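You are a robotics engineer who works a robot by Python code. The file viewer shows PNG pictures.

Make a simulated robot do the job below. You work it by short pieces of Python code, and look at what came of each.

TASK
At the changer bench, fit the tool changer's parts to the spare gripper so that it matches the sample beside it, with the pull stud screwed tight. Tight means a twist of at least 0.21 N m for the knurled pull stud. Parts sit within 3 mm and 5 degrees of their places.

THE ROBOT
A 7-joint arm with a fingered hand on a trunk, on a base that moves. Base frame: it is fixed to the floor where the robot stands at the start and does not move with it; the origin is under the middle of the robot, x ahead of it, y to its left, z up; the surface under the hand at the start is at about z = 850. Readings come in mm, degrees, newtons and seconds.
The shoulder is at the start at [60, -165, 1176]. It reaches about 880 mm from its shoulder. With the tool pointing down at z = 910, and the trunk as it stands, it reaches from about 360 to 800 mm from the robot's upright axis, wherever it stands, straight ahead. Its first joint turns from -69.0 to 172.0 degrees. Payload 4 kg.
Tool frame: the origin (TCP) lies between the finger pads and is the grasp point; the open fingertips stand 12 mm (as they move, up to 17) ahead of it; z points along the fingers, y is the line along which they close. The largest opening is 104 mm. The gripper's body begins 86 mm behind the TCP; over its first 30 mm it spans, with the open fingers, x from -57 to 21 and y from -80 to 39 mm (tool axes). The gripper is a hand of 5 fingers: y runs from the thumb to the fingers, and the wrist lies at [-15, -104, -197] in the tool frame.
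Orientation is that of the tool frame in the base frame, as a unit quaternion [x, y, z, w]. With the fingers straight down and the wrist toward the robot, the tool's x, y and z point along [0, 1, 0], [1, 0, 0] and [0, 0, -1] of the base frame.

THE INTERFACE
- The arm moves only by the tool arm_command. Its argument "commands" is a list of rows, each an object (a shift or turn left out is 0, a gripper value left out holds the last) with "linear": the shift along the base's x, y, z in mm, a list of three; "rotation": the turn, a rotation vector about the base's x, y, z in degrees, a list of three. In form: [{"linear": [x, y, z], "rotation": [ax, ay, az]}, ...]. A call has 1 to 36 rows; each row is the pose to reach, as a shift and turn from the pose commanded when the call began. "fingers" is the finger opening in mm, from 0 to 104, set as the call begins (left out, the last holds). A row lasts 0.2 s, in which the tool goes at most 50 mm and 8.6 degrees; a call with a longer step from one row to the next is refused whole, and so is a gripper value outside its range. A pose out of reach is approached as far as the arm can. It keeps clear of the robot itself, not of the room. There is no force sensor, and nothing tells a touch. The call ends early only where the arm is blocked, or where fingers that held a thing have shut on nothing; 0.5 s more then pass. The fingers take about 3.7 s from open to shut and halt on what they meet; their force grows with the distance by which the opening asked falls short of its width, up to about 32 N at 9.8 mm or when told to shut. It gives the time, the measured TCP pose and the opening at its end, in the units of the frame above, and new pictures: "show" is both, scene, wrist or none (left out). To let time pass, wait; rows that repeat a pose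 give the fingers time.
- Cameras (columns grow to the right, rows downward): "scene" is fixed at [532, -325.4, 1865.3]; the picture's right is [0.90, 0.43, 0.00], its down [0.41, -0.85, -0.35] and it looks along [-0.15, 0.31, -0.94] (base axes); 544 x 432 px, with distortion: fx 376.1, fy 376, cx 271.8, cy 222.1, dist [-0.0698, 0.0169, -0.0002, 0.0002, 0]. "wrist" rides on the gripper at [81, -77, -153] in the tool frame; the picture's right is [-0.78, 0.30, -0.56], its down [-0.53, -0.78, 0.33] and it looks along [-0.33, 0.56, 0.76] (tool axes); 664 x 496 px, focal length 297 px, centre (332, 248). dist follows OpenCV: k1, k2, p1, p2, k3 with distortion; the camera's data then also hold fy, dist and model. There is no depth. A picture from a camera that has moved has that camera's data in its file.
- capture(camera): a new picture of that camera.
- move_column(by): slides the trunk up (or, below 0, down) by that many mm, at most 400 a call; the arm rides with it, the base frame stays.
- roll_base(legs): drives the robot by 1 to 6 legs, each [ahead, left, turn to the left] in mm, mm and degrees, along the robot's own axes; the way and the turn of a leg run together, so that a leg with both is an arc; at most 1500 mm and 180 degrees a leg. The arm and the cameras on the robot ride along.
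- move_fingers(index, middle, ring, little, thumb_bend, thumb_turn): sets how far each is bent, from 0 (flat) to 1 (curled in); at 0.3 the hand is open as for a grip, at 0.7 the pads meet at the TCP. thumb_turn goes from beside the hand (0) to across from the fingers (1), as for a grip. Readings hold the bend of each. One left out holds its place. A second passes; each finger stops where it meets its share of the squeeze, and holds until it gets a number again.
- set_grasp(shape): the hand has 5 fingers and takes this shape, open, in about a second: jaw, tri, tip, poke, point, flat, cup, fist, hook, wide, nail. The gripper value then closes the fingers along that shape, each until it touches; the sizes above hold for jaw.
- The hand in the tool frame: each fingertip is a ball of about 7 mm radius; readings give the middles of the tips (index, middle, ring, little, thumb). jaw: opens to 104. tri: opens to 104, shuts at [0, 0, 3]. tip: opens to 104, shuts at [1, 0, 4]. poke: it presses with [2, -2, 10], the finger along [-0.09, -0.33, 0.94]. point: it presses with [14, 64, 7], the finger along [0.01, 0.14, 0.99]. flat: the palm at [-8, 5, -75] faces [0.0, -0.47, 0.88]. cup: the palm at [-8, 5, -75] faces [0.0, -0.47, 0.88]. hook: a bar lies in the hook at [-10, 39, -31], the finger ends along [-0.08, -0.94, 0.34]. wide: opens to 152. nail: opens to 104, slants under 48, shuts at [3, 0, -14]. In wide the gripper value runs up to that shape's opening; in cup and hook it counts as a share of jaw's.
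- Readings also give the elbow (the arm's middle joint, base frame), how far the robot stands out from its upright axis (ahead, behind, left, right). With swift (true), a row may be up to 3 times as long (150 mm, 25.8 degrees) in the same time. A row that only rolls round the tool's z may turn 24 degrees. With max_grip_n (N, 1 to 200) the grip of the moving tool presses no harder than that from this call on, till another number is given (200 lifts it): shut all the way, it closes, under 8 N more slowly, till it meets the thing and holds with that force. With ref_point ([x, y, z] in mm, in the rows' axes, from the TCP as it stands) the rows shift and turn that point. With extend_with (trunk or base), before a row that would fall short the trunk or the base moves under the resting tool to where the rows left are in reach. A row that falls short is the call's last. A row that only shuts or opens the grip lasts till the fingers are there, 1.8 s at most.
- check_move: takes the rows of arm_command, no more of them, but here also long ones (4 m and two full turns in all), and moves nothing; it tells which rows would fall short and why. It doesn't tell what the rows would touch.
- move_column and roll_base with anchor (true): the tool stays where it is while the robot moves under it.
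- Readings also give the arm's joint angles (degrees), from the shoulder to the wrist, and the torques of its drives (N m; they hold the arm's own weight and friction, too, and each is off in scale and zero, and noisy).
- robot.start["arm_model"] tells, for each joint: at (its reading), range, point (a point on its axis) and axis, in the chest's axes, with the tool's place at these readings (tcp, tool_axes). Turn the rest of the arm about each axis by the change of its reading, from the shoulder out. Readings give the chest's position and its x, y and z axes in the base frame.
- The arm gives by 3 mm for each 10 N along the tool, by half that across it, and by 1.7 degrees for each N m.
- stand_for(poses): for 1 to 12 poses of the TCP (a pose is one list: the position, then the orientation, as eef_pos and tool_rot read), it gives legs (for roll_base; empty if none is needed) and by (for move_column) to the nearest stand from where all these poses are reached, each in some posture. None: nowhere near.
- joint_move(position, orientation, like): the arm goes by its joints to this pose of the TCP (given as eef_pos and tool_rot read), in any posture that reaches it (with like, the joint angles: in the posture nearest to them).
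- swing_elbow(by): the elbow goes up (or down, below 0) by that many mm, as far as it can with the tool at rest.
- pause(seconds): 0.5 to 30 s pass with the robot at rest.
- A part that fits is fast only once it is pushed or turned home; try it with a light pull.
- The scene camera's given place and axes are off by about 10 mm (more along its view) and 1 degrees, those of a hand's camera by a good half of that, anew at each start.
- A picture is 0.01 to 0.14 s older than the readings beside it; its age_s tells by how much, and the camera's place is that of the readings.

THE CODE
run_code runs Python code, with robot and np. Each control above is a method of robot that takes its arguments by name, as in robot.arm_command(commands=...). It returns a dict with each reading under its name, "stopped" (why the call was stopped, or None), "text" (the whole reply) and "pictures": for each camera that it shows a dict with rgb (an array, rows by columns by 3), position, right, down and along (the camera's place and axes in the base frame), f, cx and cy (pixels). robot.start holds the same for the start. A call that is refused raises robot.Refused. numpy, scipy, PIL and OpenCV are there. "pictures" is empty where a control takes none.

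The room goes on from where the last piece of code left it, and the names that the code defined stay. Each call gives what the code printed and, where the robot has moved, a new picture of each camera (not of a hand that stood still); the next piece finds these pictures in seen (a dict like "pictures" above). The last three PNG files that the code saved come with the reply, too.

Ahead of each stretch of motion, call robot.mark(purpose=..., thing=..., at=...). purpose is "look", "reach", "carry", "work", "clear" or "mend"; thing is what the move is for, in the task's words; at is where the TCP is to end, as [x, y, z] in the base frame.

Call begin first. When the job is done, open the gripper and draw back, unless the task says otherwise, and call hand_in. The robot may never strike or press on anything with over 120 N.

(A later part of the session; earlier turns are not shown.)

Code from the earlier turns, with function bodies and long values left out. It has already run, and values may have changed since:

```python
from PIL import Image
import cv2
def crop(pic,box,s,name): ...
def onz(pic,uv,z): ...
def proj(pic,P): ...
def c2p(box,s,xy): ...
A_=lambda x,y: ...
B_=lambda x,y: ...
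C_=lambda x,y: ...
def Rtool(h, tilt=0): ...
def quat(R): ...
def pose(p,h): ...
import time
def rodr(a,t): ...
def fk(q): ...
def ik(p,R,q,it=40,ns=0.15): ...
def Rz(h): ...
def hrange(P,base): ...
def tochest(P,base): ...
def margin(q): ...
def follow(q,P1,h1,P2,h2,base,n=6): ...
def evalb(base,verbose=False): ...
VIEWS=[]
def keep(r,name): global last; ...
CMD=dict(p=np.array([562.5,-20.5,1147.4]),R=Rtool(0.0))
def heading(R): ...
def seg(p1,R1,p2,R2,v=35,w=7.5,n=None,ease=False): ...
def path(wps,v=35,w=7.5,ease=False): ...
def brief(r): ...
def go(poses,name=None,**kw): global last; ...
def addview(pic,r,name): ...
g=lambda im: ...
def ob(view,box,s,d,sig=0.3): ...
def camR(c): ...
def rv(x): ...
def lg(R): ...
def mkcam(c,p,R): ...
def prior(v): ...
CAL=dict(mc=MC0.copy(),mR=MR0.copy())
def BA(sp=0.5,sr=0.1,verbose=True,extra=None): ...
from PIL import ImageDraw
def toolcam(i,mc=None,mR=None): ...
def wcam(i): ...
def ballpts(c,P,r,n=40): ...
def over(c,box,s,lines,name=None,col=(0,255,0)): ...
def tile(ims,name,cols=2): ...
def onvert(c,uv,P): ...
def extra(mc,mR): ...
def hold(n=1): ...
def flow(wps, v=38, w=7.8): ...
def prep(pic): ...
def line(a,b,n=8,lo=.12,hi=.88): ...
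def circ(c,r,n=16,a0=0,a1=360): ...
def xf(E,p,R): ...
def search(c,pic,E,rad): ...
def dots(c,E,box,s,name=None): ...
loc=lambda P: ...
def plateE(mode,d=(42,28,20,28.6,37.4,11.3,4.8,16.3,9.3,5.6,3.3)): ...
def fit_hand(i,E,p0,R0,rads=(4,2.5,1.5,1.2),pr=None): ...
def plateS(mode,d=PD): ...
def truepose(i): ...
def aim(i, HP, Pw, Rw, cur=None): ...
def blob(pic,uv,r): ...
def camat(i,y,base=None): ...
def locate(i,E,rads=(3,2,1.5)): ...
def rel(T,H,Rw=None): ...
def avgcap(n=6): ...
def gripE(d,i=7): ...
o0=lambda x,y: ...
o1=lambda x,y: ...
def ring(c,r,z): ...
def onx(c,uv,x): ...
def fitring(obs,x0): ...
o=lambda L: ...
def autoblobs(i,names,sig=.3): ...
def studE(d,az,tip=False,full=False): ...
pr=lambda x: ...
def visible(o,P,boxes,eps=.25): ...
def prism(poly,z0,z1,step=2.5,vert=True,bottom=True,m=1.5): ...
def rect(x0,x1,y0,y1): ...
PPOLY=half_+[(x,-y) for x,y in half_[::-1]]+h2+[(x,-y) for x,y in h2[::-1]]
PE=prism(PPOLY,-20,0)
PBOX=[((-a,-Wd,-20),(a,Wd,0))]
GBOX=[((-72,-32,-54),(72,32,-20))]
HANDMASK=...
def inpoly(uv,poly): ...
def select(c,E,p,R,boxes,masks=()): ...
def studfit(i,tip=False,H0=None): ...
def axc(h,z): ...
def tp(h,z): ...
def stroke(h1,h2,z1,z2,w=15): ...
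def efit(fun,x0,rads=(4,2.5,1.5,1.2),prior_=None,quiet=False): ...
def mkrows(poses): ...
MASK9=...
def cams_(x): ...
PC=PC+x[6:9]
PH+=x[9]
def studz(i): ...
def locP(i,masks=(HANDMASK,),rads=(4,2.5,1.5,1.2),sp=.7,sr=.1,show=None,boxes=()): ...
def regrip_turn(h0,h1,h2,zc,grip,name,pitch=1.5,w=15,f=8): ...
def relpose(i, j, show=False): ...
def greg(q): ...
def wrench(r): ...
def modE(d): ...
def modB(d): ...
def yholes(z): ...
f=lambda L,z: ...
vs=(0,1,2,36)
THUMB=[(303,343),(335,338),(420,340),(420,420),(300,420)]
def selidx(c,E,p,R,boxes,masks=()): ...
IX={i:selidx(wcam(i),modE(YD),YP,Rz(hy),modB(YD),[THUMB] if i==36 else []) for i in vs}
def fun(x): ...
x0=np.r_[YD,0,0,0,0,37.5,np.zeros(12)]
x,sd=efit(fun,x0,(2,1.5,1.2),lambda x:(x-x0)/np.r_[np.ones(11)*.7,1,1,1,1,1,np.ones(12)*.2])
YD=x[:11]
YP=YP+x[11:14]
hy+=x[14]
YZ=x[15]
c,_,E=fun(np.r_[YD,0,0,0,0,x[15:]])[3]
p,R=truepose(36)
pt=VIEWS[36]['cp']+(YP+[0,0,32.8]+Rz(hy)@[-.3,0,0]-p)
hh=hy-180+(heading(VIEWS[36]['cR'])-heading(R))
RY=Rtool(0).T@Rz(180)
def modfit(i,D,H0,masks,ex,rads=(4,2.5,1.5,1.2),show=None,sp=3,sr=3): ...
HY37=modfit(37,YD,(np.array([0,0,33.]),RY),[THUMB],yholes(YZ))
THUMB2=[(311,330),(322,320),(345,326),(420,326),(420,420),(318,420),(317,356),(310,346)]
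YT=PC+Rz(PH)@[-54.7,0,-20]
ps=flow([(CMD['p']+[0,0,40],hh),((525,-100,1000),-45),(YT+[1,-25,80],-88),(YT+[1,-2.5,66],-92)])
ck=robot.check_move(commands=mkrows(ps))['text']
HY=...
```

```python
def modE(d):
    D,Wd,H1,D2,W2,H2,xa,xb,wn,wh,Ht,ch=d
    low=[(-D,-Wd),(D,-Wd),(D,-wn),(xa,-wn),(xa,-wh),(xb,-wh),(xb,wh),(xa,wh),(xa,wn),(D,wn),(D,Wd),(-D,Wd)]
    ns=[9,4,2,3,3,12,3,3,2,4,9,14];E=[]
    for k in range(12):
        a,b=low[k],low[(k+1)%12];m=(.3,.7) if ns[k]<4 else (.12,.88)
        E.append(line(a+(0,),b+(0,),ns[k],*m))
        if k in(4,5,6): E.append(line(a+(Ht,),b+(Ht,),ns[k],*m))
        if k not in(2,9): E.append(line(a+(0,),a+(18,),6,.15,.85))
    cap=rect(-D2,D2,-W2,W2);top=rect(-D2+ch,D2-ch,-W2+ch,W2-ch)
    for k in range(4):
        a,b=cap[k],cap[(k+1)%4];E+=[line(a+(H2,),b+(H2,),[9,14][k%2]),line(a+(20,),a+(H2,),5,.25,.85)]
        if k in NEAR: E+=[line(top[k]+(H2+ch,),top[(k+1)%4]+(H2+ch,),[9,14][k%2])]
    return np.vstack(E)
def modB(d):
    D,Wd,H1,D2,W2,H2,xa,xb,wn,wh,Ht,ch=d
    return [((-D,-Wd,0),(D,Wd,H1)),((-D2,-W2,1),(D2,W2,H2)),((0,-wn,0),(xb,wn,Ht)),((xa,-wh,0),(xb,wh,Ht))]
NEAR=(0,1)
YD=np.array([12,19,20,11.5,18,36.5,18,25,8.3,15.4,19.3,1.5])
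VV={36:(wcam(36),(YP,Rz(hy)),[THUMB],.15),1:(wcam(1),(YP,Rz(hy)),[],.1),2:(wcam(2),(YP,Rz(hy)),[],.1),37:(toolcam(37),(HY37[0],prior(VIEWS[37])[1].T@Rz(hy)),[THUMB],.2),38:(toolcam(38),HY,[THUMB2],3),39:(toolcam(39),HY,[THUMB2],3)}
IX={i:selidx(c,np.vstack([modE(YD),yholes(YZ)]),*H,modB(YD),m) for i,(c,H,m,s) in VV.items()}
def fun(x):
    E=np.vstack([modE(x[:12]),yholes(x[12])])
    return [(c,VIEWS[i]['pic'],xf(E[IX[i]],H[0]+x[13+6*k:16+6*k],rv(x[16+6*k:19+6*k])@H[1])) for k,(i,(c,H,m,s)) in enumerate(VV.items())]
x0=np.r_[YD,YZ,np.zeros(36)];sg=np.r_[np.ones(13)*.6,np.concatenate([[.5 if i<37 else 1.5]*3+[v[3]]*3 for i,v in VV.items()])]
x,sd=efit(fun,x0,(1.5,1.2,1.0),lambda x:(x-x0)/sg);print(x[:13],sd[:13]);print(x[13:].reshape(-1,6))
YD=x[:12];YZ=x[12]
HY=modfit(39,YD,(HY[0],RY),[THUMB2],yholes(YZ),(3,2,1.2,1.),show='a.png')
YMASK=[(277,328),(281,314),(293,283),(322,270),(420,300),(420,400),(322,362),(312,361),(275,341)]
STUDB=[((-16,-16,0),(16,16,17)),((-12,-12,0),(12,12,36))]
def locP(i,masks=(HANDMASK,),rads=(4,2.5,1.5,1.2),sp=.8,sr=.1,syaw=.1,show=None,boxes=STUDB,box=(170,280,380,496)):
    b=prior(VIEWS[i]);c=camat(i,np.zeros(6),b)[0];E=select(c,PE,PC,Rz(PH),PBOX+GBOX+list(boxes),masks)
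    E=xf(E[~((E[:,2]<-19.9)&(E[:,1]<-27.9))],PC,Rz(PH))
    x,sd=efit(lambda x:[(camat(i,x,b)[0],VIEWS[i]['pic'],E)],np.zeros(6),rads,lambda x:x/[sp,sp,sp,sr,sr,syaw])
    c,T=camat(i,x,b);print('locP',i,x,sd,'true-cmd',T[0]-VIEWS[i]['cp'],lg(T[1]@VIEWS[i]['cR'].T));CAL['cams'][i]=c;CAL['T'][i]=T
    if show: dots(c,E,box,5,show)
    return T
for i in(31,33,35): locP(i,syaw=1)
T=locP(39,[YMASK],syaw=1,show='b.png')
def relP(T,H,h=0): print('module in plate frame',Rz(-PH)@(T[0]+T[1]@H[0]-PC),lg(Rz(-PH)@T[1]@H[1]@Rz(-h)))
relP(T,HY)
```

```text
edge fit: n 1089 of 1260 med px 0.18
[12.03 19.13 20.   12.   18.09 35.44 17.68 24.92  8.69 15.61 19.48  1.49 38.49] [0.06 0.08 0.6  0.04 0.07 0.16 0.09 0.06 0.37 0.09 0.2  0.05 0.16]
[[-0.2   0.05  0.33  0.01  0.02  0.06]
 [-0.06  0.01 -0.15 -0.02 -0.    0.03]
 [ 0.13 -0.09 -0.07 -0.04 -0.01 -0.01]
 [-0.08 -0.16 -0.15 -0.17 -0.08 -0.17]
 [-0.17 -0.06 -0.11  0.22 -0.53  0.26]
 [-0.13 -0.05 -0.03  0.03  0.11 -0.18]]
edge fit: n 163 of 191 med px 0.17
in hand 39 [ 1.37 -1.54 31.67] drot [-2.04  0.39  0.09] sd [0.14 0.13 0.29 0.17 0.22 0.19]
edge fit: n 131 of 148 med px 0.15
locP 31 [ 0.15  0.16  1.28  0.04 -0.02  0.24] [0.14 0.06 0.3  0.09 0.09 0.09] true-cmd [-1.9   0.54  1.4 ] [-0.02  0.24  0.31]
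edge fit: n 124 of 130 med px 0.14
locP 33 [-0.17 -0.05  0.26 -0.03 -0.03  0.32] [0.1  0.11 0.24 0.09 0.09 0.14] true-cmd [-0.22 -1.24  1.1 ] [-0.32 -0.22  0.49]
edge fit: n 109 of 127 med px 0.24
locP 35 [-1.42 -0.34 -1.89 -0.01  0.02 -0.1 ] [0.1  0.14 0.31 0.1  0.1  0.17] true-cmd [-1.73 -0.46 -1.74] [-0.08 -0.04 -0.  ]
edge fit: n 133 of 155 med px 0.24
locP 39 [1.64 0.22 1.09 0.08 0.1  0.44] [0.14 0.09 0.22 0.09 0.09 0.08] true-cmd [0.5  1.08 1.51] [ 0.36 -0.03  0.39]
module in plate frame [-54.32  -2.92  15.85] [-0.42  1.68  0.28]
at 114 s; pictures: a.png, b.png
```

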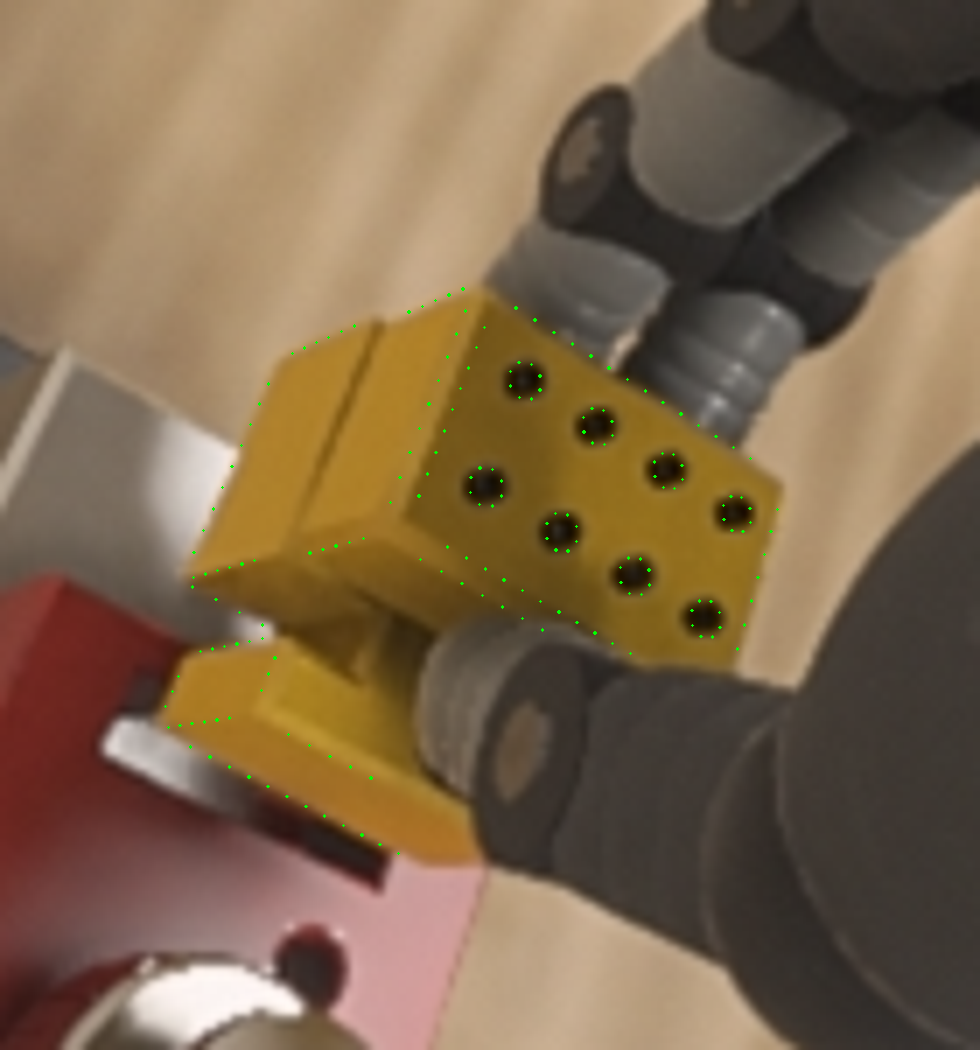

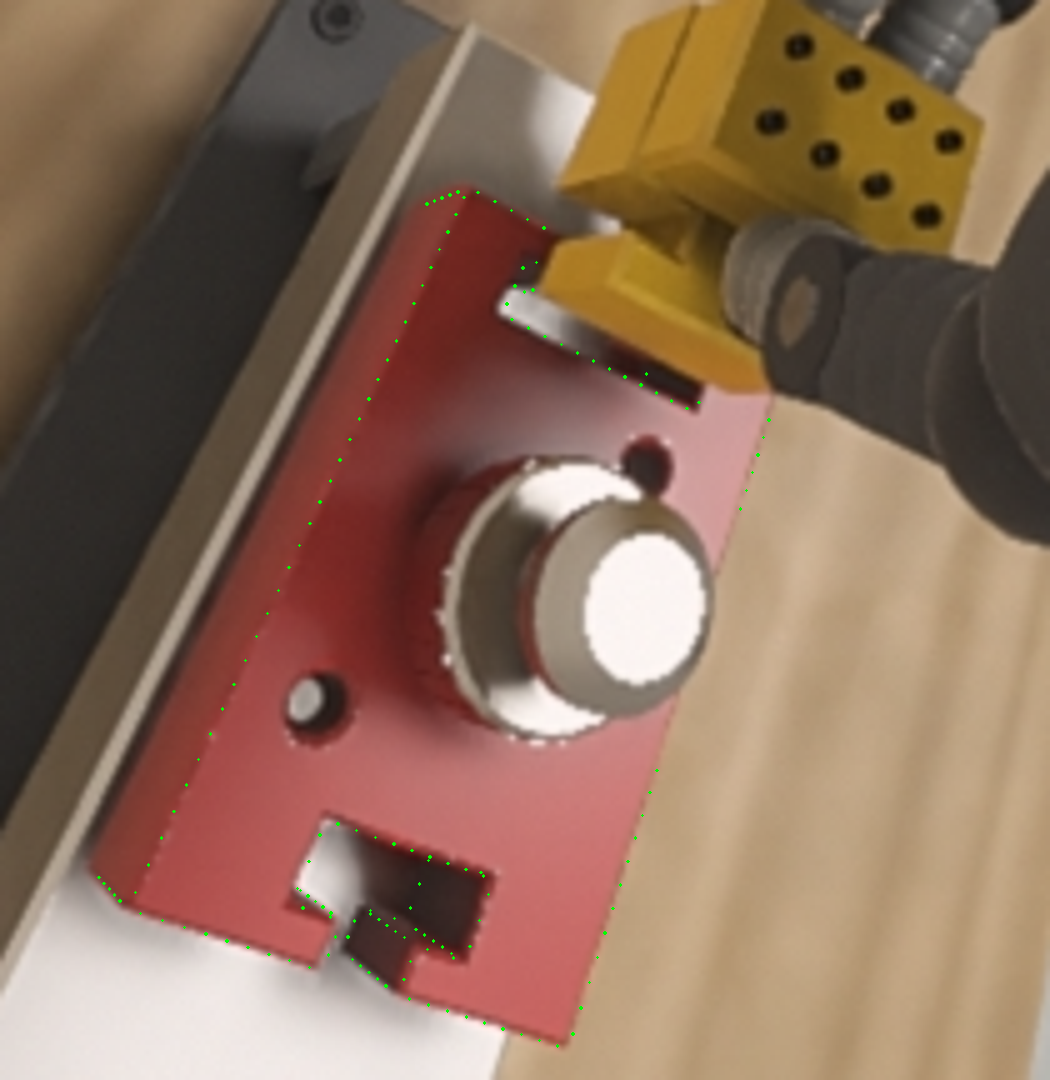

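```python
def fixE(d):
    # plate frame; gripper offset (gx,gy,gyaw)
    L,Wd,H,c,BL,BW,BH,BT,gx,gy,ga,pc_,zs=d
    P=PE.copy();top=P[:,2]>-.01;P[top,2]=-pc_
    G=np.vstack([prism(rect(-L,L,-Wd,Wd),-20-H,-20-c,step=1e9,vert=False)[:0]]+
      [line(r_[k]+(z,),r_[(k+1)%4]+(z,),n[k%2],.06,.94) for r_,z,n in[(rect(-L,L,-Wd,Wd),-20-c,(24,14)),(rect(-L,L,-Wd,Wd),-20-H,(20,12)),(rect(-BL,BL,-BW,BW),-20-BH,(22,14)),(rect(-BL,BL,-BW,BW),-20-BH+BT,(22,14))] for k in range(4)])
    return np.vstack([P,xf(G,np.array([gx,gy,0]),Rz(ga)),circ((0,0,zs),6.95,20)])
FD=np.array([71.9,32,33.5,1.6,100,50,84.5,5,0.3,0,0,.4,35.5]);nP=len(PE)
FBOX=PBOX+[((-71.8,-31.9,-53.4),(71.8,31.9,-21.7)),((-70.3,-30.4,-30),(70.3,30.4,-20)),((-100,-50,-104.5),(100,50,-99.5)),((50,-27,-100),(72,27,-50)),((-72,-27,-100),(-50,27,-50)),((45,30,-44),(60,38,-30)),((-60,30,-44),(-45,38,-30))]
def fixsel(c,masks,stud,boxes=()):
    E=fixE(np.array([71.9,32,33.5,1.6,100,50,84.5,5,0,0,0,0,36.2]));k=selidx(c,E,PC,Rz(PH),FBOX+(STUDB if stud else [])+list(boxes),masks)
    k[:nP]&=~((E[:nP,2]<-19.9)&(E[:nP,1]<-27.9))
    nb=72;bot=slice(len(E)-20-2*nb,len(E)-20-nb);top=slice(len(E)-20-nb,len(E)-20)
    o=Rz(-PH)@(c['position']-PC);Et=E[top];facing=((np.abs(Et[:,0])>99.9)&(o[0]*np.sign(Et[:,0])>100))|((np.abs(Et[:,1])>49.9)&(o[1]*np.sign(Et[:,1])>50))
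    k[top]&=~facing;k[bot]&=facing
    if not stud: k[-20:]=False
    uv=proj(c,xf(E,PC,Rz(PH))[:,:3]);k&=(uv[:,0]>4)&(uv[:,1]>4)&(uv[:,0]<659)&(uv[:,1]<491)
    return k
VM={15:[HANDMASK],16:[HANDMASK],19:[HANDMASK],21:[HANDMASK],27:[HANDMASK],28:[HANDMASK],29:[HANDMASK],30:[HANDMASK],26:[HANDMASK],31:[HANDMASK],33:[HANDMASK],35:[HANDMASK],39:[YMASK],10:[MASK9]}
vs=list(VM);PR={i:prior(VIEWS[i]) for i in vs};mc1,mR1=CAL['mc'].copy(),CAL['mR'].copy()
KS={i:fixsel(camat(i,np.zeros(6),PR[i])[0],VM[i],i==39) for i in vs}
nv=len(vs)
def fun(x):
    C=cams_(x);E=xf(fixE(x[10+6*nv:]),PC+x[6:9],Rz(PH+x[9]));return [(C[i][0],VIEWS[i]['pic'],E[KS[i]]) for i in vs]
x0=np.r_[np.zeros(10+6*nv),FD];sg=np.r_[.4,.4,.1,.08,.08,.08,5,5,5,2,np.tile([.55,.55,.55,.1,.1,.1],nv),.5,.5,1,.2,1,1,2,2,1,1,.5,.5,1]
t=time.time();x,sd=efit(fun,x0,(3.5,2,1.3),lambda x:(x-x0)/sg);print(time.time()-t)
print(x[:10],sd[:10]);print(x[10+6*nv:],sd[10+6*nv:])
C=cams_(x);CAL['mc']=mc1+x[:3];CAL['mR']=rv(x[3:6])@mR1;PC=PC+x[6:9];PH+=x[9];FD=x[10+6*nv:];print(PC,PH,CAL['mc'])
for k,i in enumerate(vs): CAL['cams'][i],CAL['T'][i]=C[i];print(i,x[10+6*k:16+6*k],'true-cmd',C[i][1][0]-VIEWS[i]['cp'])
HY=modfit(39,YD,(HY[0],RY),[THUMB2],yholes(YZ),(3,2,1.2,1.));relP(CAL['T'][39],HY)
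dots(wcam(39),xf(fixE(FD),PC,Rz(PH))[KS[39]],(100,260,380,496),4,'b.png')
```

```text
edge fit: n 3204 of 3423 med px 0.12
8.339990854263306
[ 0.44  0.07 -0.    0.07 -0.15 -0.01 -0.02 -0.11 -0.9  -0.1 ] [0.19 0.19 0.1  0.04 0.04 0.07 0.15 0.15 0.24 0.08]
[ 72.14  32.26  34.96   2.9  100.04  50.04  85.26   6.29   0.09   0.07  -0.01  -0.42  36.51] [0.03 0.02 0.15 0.08 0.09 0.07 0.45 0.52 0.03 0.02 0.03 0.08 0.28]
[544.15 219.55 955.08] 87.92740982649134 [  84.26  -75.03 -148.64]
15 [ 0.28 -0.34 -0.37  0.04 -0.01 -0.09] true-cmd [-2.09  1.18  0.94]
16 [-0.72 -0.4   0.27 -0.03 -0.01 -0.08] true-cmd [-2.16  1.41  0.98]
19 [ 0.22 -0.08 -0.09  0.04  0.12  0.21] true-cmd [-0.78 -0.06  2.9 ]
21 [-0.32 -0.22 -0.23  0.07  0.09 -0.06] true-cmd [-1.09  0.71  0.42]
27 [ 1.01 -0.38 -0.51 -0.03 -0.01 -0.04] true-cmd [-1.36  0.61 -0.31]
28 [ 0.28 -0.14  0.5  -0.04 -0.09 -0.07] true-cmd [-0.93  0.63  0.21]
29 [ 0.07 -0.06 -0.3   0.07 -0.04  0.16] true-cmd [-0.89  0.16  0.1 ]
30 [-0.3   0.46  0.22 -0.1  -0.07 -0.1 ] true-cmd [-2.14  0.08  0.02]
26 [-0.67  0.62  0.06 -0.11 -0.2   0.23] true-cmd [-0.96 -0.25 -0.43]
31 [ 0.15  0.02  0.48  0.05 -0.04 -0.04] true-cmd [-1.9  0.4  0.6]
33 [-0.21 -0.11 -0.19  0.09 -0.1   0.01] true-cmd [-0.27 -1.3   0.65]
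35 [-0.64  0.7   0.35 -0.   -0.08 -0.04] true-cmd [-0.95  0.58  0.5 ]
39 [ 0.9  -0.04  0.23  0.1   0.05  0.01] true-cmd [-0.23  0.81  0.65]
10 [-0.04 -0.03 -0.42 -0.    0.06 -0.11] true-cmd [-0.99  0.73  6.53]
edge fit: n 163 of 191 med px 0.18
in hand 39 [ 1.35 -1.66 31.55] drot [-1.99  0.25  0.08] sd [0.14 0.13 0.29 0.17 0.22 0.19]
module in plate frame [-54.37  -2.32  16.01] [-0.31  1.61 -0.04]
at 114 s; pictures: b.png
```

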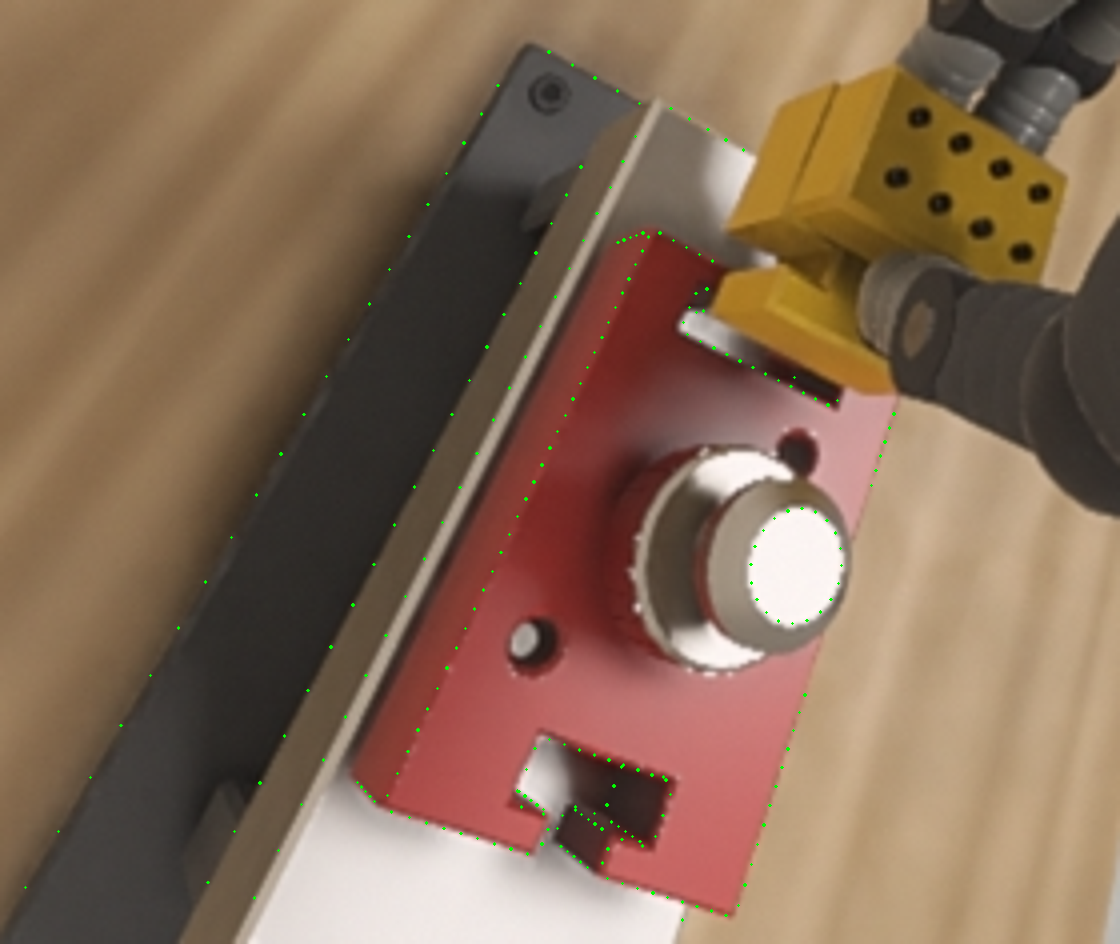

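```python
def locF(i,masks,stud=True,boxes=(),show=None,box=(100,230,400,496)):
    b=prior(VIEWS[i]);E=xf(fixE(FD),PC,Rz(PH))[fixsel(camat(i,np.zeros(6),b)[0],masks,stud,boxes)]
    x,sd=efit(lambda x:[(camat(i,x,b)[0],VIEWS[i]['pic'],E)],np.zeros(6),(4,2.5,1.5,1.2),lambda x:x/[.6,.6,.6,.1,.1,.1])
    c,T=camat(i,x,b);print('locF',i,x,sd,'true-cmd',T[0]-VIEWS[i]['cp'],lg(T[1]@VIEWS[i]['cR'].T));CAL['cams'][i]=c;CAL['T'][i]=T
    if show: dots(c,E,box,4,show)
    return T
pt,Rt=aim(39,HY,PC+Rz(PH)@[-54.5,0,3.5],Rz(PH));print(pt)
r=go(path([(pt,Rt,5)]),'yellow at mouth')
def ycheck(i):
    global HY
    T=locF(i,[YMASK]);HY=modfit(i,YD,(HY[0],RY),[THUMB2],yholes(YZ),(4,2.5,1.5,1.));relP(T,HY);print(wrench(VIEWS[i]['r']))
    crop(VIEWS[i]['pic'],(255,265,375,395),8,'a.png')
ycheck(40)
```

```text
[541.1  161.56 989.41]
t 115.4 stop None pos [541.4 162.4 991.1] h -91.95 z [-0.0035, 0.0321, -0.9995] open 17.4 
 cmd [541.1  161.56 989.41] q [ 117.3    8.5 -118.7   98.9  -70.3   99.1   -9.7] 
 tq [15.51  1.97  4.23 -2.54 -0.21  0.78 -0.23] elbow [ 444.   -21.7 1324.9] chest [  83.2  177.5 1175.9] 
 tips [[8.7, 14.5, 4.3], [-8.0, 14.3, 3.9], [-26.2, -3.6, -65.6], [-37.3, -5.2, -70.7], [0.1, -18.9, 3.4]] bend [0.64 0.64 1.   1.   0.61 1.  ]
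view 40 yellow at mouth
edge fit: n 208 of 224 med px 0.29
locF 40 [-0.16 -0.59  0.27  0.08  0.14  0.01] [0.12 0.07 0.19 0.07 0.05 0.05] true-cmd [0.11 0.26 1.23] [0.27 0.11 0.04]
edge fit: n 168 of 191 med px 0.16
in hand 40 [ 1.26 -1.72 31.42] drot [-2.1   0.02 -0.07] sd [0.14 0.12 0.3  0.17 0.22 0.17]
module in plate frame [-55.05  -0.17   4.2 ] [0.41 0.22 0.24]
(array([-0.08,  0.17, -0.05, -0.01, -0.02, -0.02]), np.float64(0.07005972555979316))
at 115 s; pictures: scene, wrist, a.png
```

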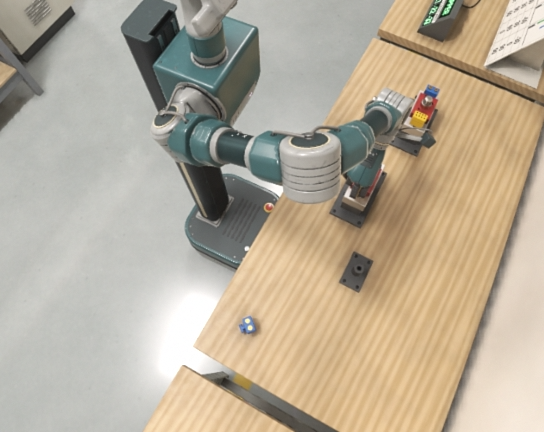

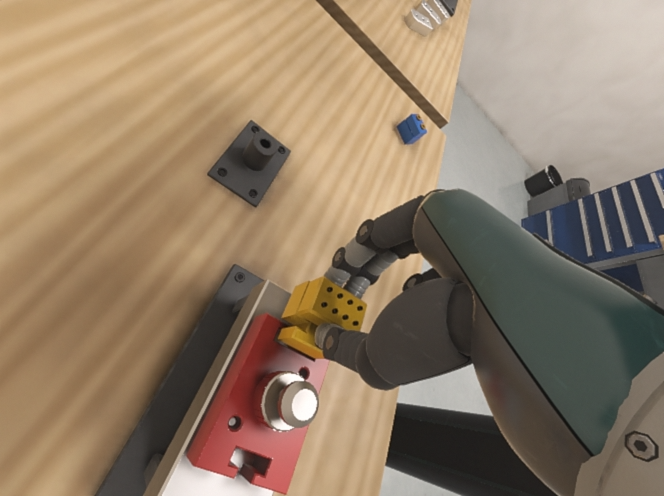

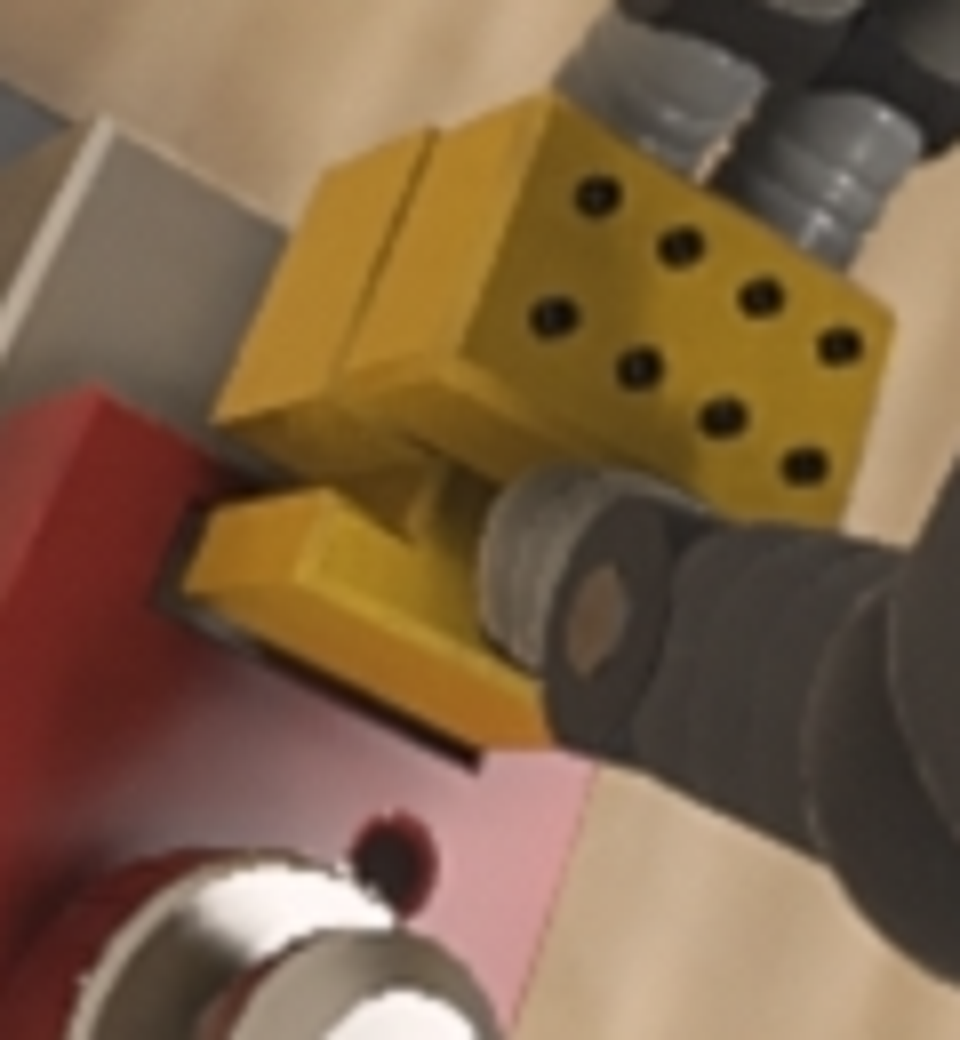

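```python
d=Rz(PH)@[.45,.15,0]
r=go(path([(CMD['p']+d+[0,0,-2],CMD['R'],2.5),(CMD['p']+d+[0,0,-8],CMD['R'],2.1)]),'yellow entering');ycheck(41)
```

```text
t 116.4 stop None pos [540.8 162.7 989.2] h -91.95 z [0.0026, 0.0359, -0.9994] open 18.1 
 cmd [540.96 162.02 981.41] q [ 117.     8.5 -118.7   98.8  -70.7   98.8   -9.5] 
 tq [ 8.36  0.37  1.3  -0.16  0.45 -0.88 -0.52] elbow [ 447.6  -21.2 1323. ] chest [  81.4  177.9 1176.2] 
 tips [[8.7, 14.5, 4.3], [-7.8, 14.7, 3.8], [-26.2, -3.6, -65.6], [-37.3, -5.2, -70.7], [-0.2, -18.1, 2.3]] bend [0.64 0.64 1.   1.   0.61 1.  ]
view 41 yellow entering
edge fit: n 206 of 225 med px 0.22
locF 41 [ 0.19 -0.41  0.16  0.07  0.12 -0.05] [0.11 0.06 0.2  0.07 0.05 0.05] true-cmd [0.03 0.03 8.54] [ 0.51 -0.26 -0.02]
edge fit: n 170 of 191 med px 0.19
in hand 41 [ 1.14 -1.4  30.97] drot [-2.06 -0.27 -0.13] sd [0.14 0.12 0.32 0.17 0.22 0.18]
module in plate frame [-55.03  -0.03   3.97] [ 0.33 -0.07  0.23]
(array([ -1.09,   0.49, -17.3 ,  -0.02,  -0.02,   0.11]), np.float64(0.06978159781550526))
at 116 s; pictures: scene, wrist, a.png
```

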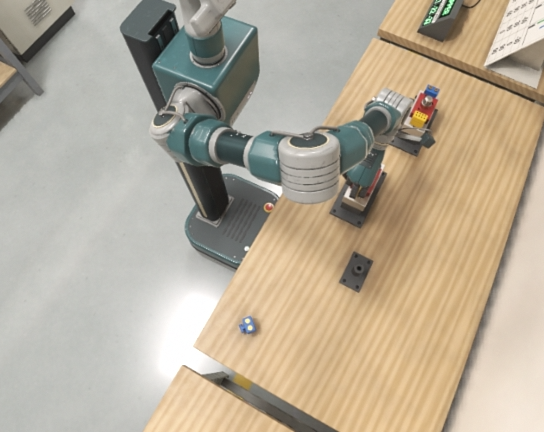

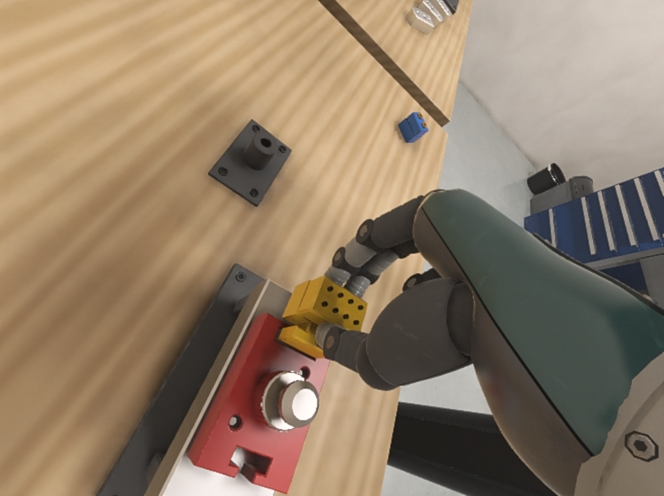

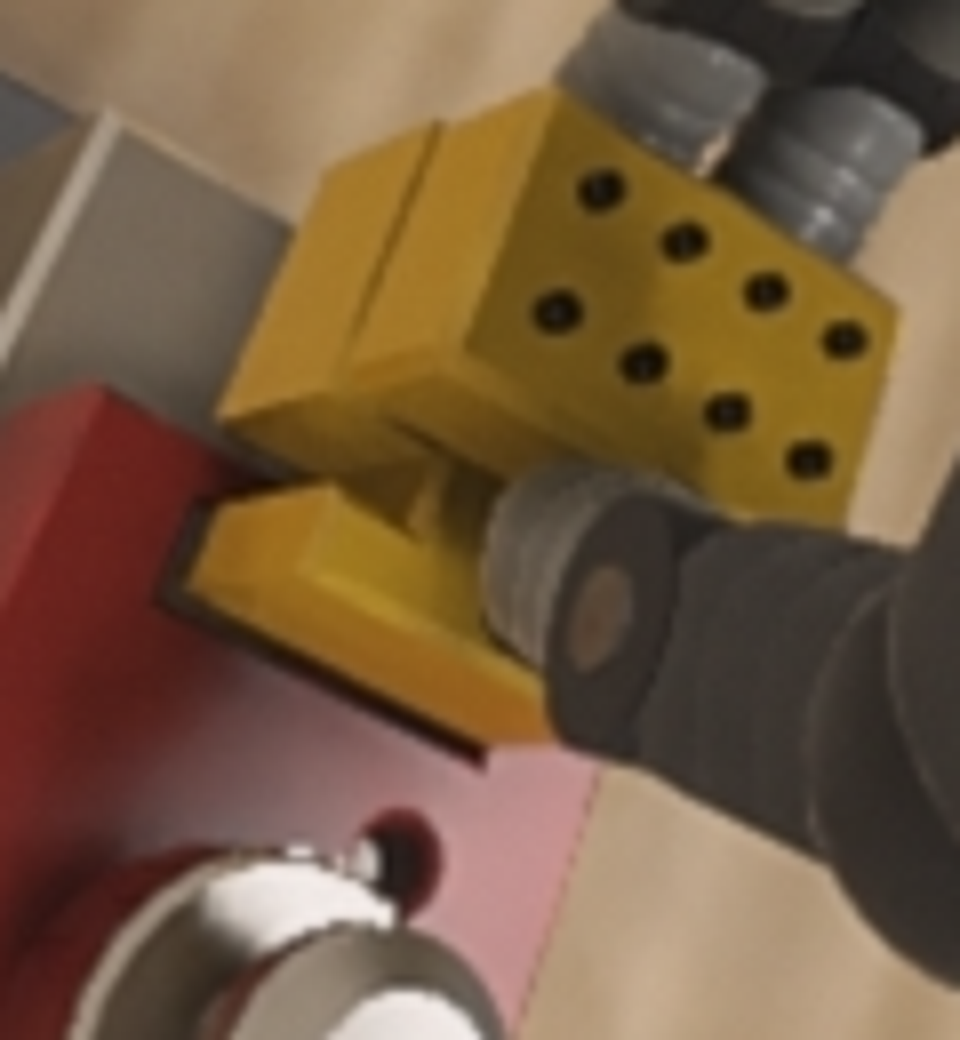

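```python
c=wcam(41)
f=lambda L,z:[np.round((Rz(-PH)@(onz(c,c2p((255,265),8,p),PC[2]+z)-PC))[:2],2).tolist() for p in L]
print('slot',f([(157,601),(487,771),(197,495),(104,385),(225,457)],.5))
for z in(1,2,3,4): print(z,'tab',f([(186,592),(490,742),(215,510),(216,418),(300,478)],z))
pic=avgcap(8)
def rectify(c,pic,z,xr=(-72,-20),yr=(-32,32),s=16):
    xs=np.arange(xr[0],xr[1],1/s);ys=np.arange(yr[0],yr[1],1/s);Yg,Xg=np.meshgrid(ys,xs)
    P=np.stack([Xg.ravel(),Yg.ravel(),np.full(Xg.size,z)],1)@Rz(PH).T+PC;uv=proj(c,P).astype(np.float32)
    im=cv2.remap(pic['rgb'],uv[:,0].reshape(Xg.shape),uv[:,1].reshape(Xg.shape),cv2.INTER_CUBIC)
    im=Image.fromarray((255*(im/255.)**.7).astype(np.uint8));d=ImageDraw.Draw(im)
    d.line([((y-yr[0])*s,(x-xr[0])*s) for x,y in PPOLY+PPOLY[:1]],fill=(0,255,0));return im
rectify(c,pic,.5).save('a.png')
E=np.vstack([modE(YD),yholes(YZ)]);E=E[selidx(toolcam(41),E,*HY,modB(YD),[THUMB2])];cc=toolcam(41);cc['rgb']=(255*(pic['rgb']/255.)**.7).astype(np.uint8);dots(cc,xf(E,*HY),(268,270,372,368),10,'b.png')
```

```text
slot [[-29.23, -16.13], [-29.12, 17.11], [-38.08, -16.64], [-42.35, -27.76], [-41.89, -15.74]]
1 tab [[-30.76, -14.36], [-31.23, 16.2], [-37.56, -14.87], [-44.22, -18.01], [-43.19, -9.06]]
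2 tab [[-30.53, -14.73], [-30.99, 15.66], [-37.29, -15.24], [-43.92, -18.37], [-42.89, -9.46]]
3 tab [[-30.29, -15.1], [-30.76, 15.12], [-37.02, -15.61], [-43.61, -18.72], [-42.59, -9.86]]
4 tab [[-30.06, -15.47], [-30.52, 14.59], [-36.76, -15.98], [-43.31, -19.07], [-42.29, -10.26]]
at 116 s; pictures: a.png, b.png
```

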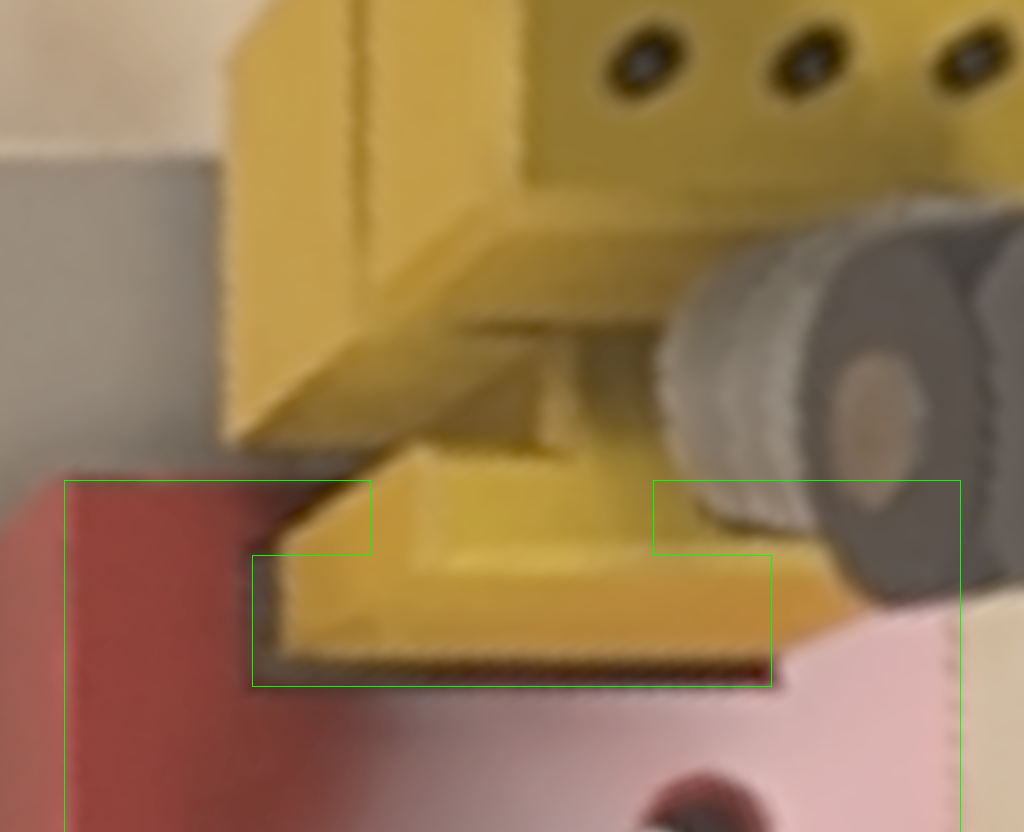

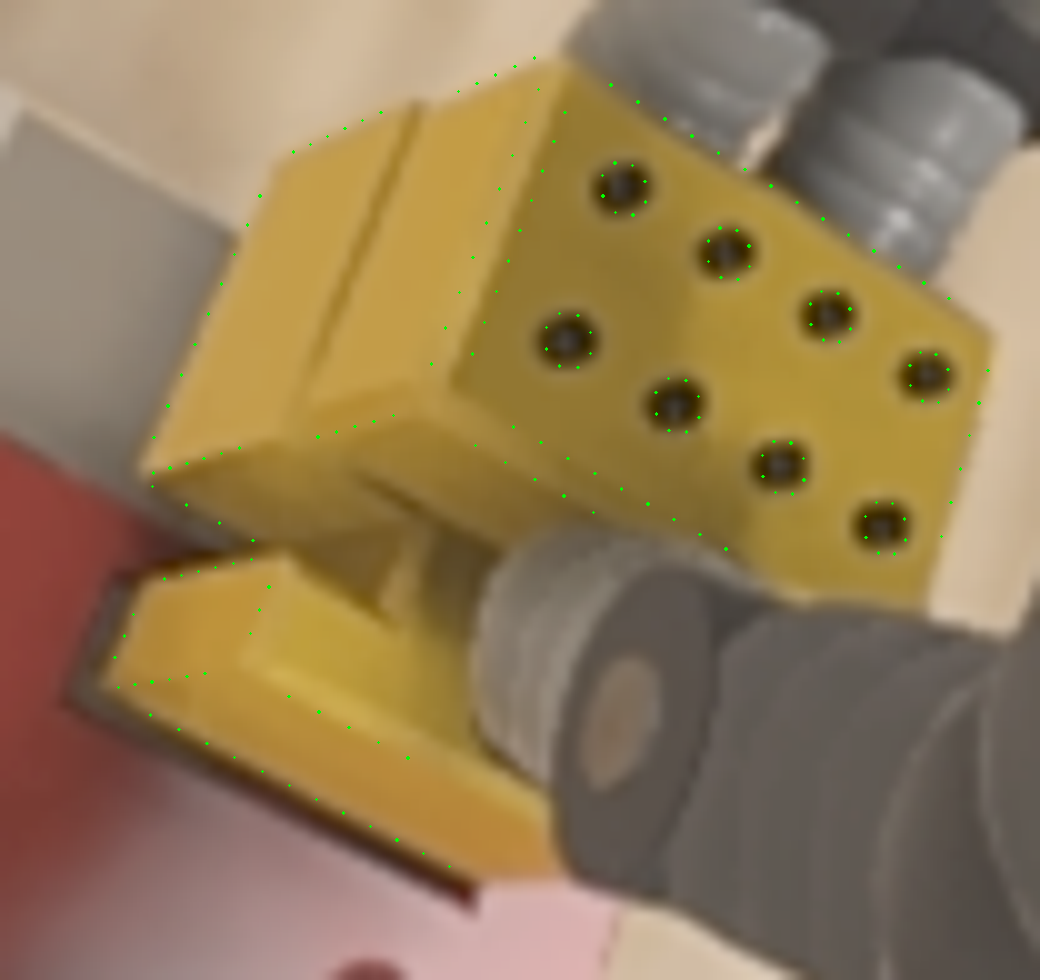

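```python
robot.mark(purpose='mend',thing='yellow module',at=[541.8,162.3,990])
pt=VIEWS[40]['cp']+Rz(PH)@[.75,-.7,0.5]
r=go(path([(np.r_[CMD['p'][:2],988.5],CMD['R'],4),(pt,CMD['R'],2)]),'yellow shifted');ycheck(42)
rectify(wcam(42),avgcap(4),1.5).save('b.png')
```

```text
t 117.3 stop None pos [540.2 163.1 989.5] h -91.84 z [-0.0075, 0.0321, -0.9995] open 17.9 
 cmd [541.82 162.28 989.91] q [ 117.2    8.6 -118.6   98.8  -70.4   99.2   -9.8] 
 tq [15.87  2.14  3.92 -2.57 -0.27  0.97 -0.2 ] elbow [ 447.6  -21.2 1323. ] chest [  83.1  177.6 1176.2] 
 tips [[8.7, 14.5, 4.3], [-7.8, 14.7, 3.8], [-26.2, -3.6, -65.6], [-37.3, -5.2, -70.7], [-1.4, -19.1, 2.5]] bend [0.64 0.64 1.   1.   0.61 1.  ]
view 42 yellow shifted
edge fit: n 213 of 227 med px 0.23
locF 42 [ 1.45 -0.5   0.53  0.1   0.04 -0.07] [0.12 0.06 0.21 0.07 0.06 0.05] true-cmd [ 0.03 -0.15  0.37] [0.34 0.15 0.07]
edge fit: n 171 of 192 med px 0.23
in hand 42 [ 0.87 -1.77 30.96] drot [-1.88 -0.95 -0.3 ] sd [0.15 0.13 0.34 0.17 0.23 0.18]
module in plate frame [-54.64  -0.4    4.31] [ 1.41 -0.06  0.51]
(array([ 0.04, -0.63,  0.4 , -0.01, -0.02, -0.04]), np.float64(0.07001840611959378))
at 117 s; pictures: scene, wrist, a.png, b.png
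```

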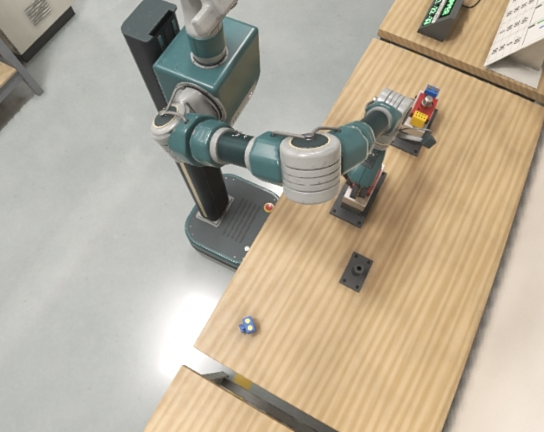

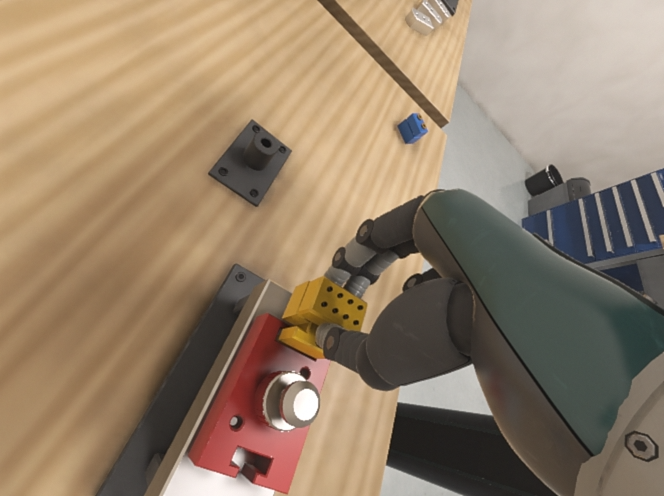

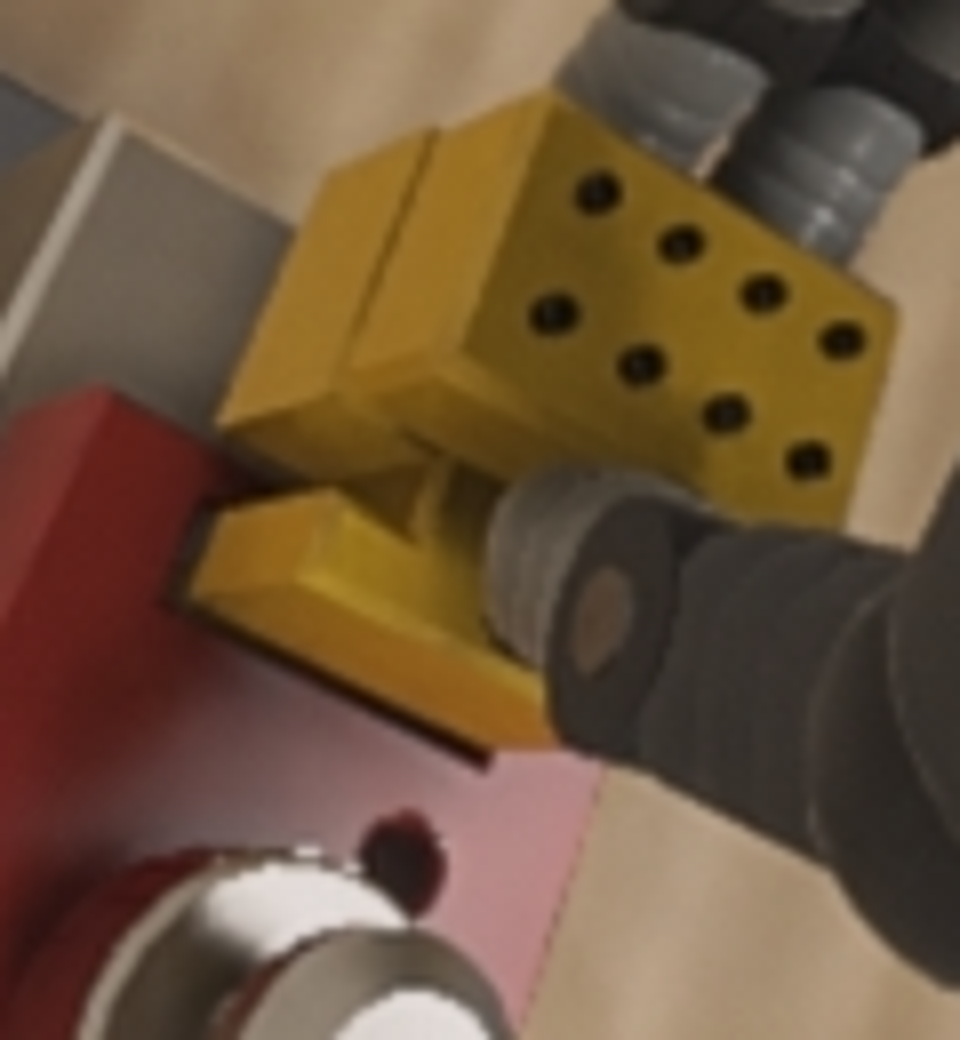

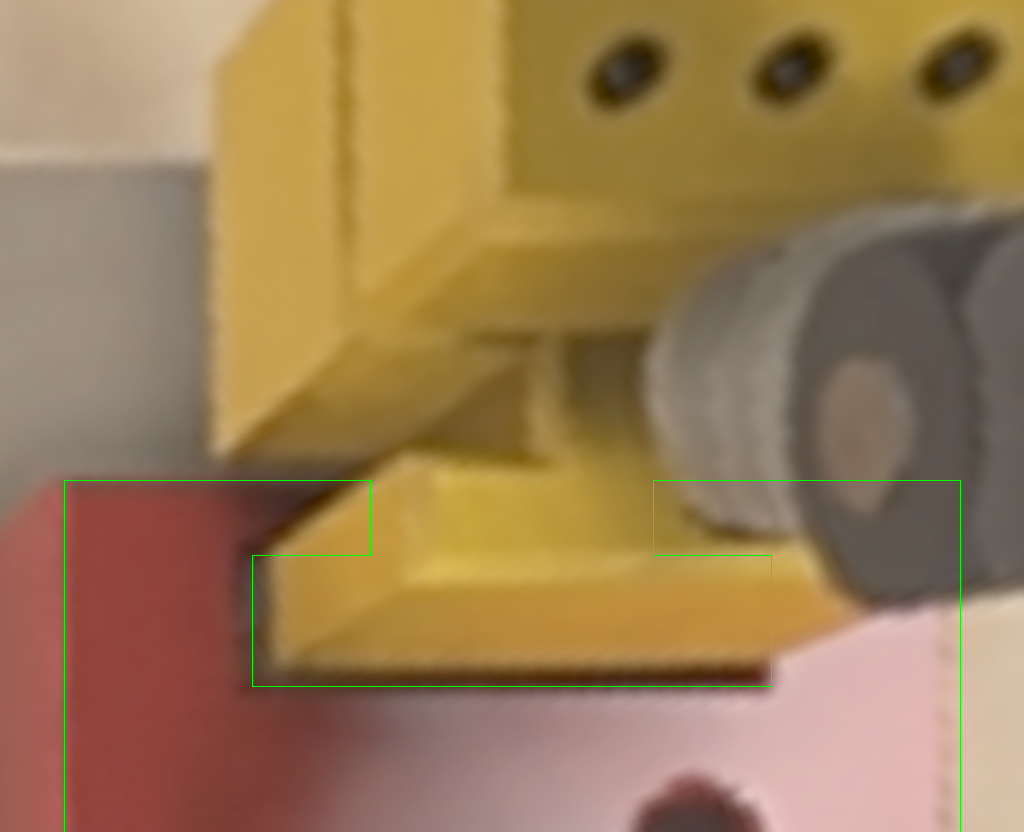

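```python
robot.mark(purpose='carry',thing='yellow module',at=[542,162.7,966])
pt=CMD['p']+Rz(PH)@[.45,-.25,0.3]
r=go([(pt,CMD['R']),(pt+[0,0,-.6],CMD['R']),(pt+[0,0,-2],CMD['R']),(pt+[0,0,-3.5],CMD['R'])],'yellow try2');ycheck(43)
rectify(wcam(43),avgcap(4),1.5).save('b.png')
```

```text
t 118.2 stop None pos [540.6 163.5 989. ] h -91.84 z [-0.0035, 0.032, -0.9995] open 17.8 
 cmd [542.09 162.72 986.71] q [ 117.     8.4 -118.7   98.6  -70.5   99.2   -9.7] 
 tq [13.61  0.9   3.08 -2.12  0.1   0.29 -0.4 ] elbow [ 445.1  -19.7 1321.9] chest [  82.7  177.4 1176.5] 
 tips [[8.7, 14.5, 4.3], [-7.8, 14.7, 3.8], [-26.2, -3.6, -65.6], [-37.3, -5.2, -70.7], [-0.9, -17.8, 1.9]] bend [0.64 0.64 1.   1.   0.61 1.  ]
view 43 yellow try2
edge fit: n 208 of 224 med px 0.28
locF 43 [ 0.94 -0.93  0.48  0.08  0.06 -0.05] [0.11 0.06 0.2  0.07 0.05 0.05] true-cmd [-0.36 -0.62  3.07] [ 0.28 -0.01  0.05]
edge fit: n 169 of 190 med px 0.21
in hand 43 [ 0.6  -1.7  31.08] drot [-1.77 -1.5  -0.18] sd [0.15 0.13 0.35 0.18 0.23 0.17]
module in plate frame [-54.76  -0.09   3.69] [ 1.81 -0.12  0.38]
(array([-0.78,  0.41, -5.05, -0.02, -0.01,  0.08]), np.float64(0.07016804077858264))
at 118 s; pictures: scene, wrist, a.png, b.png
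```

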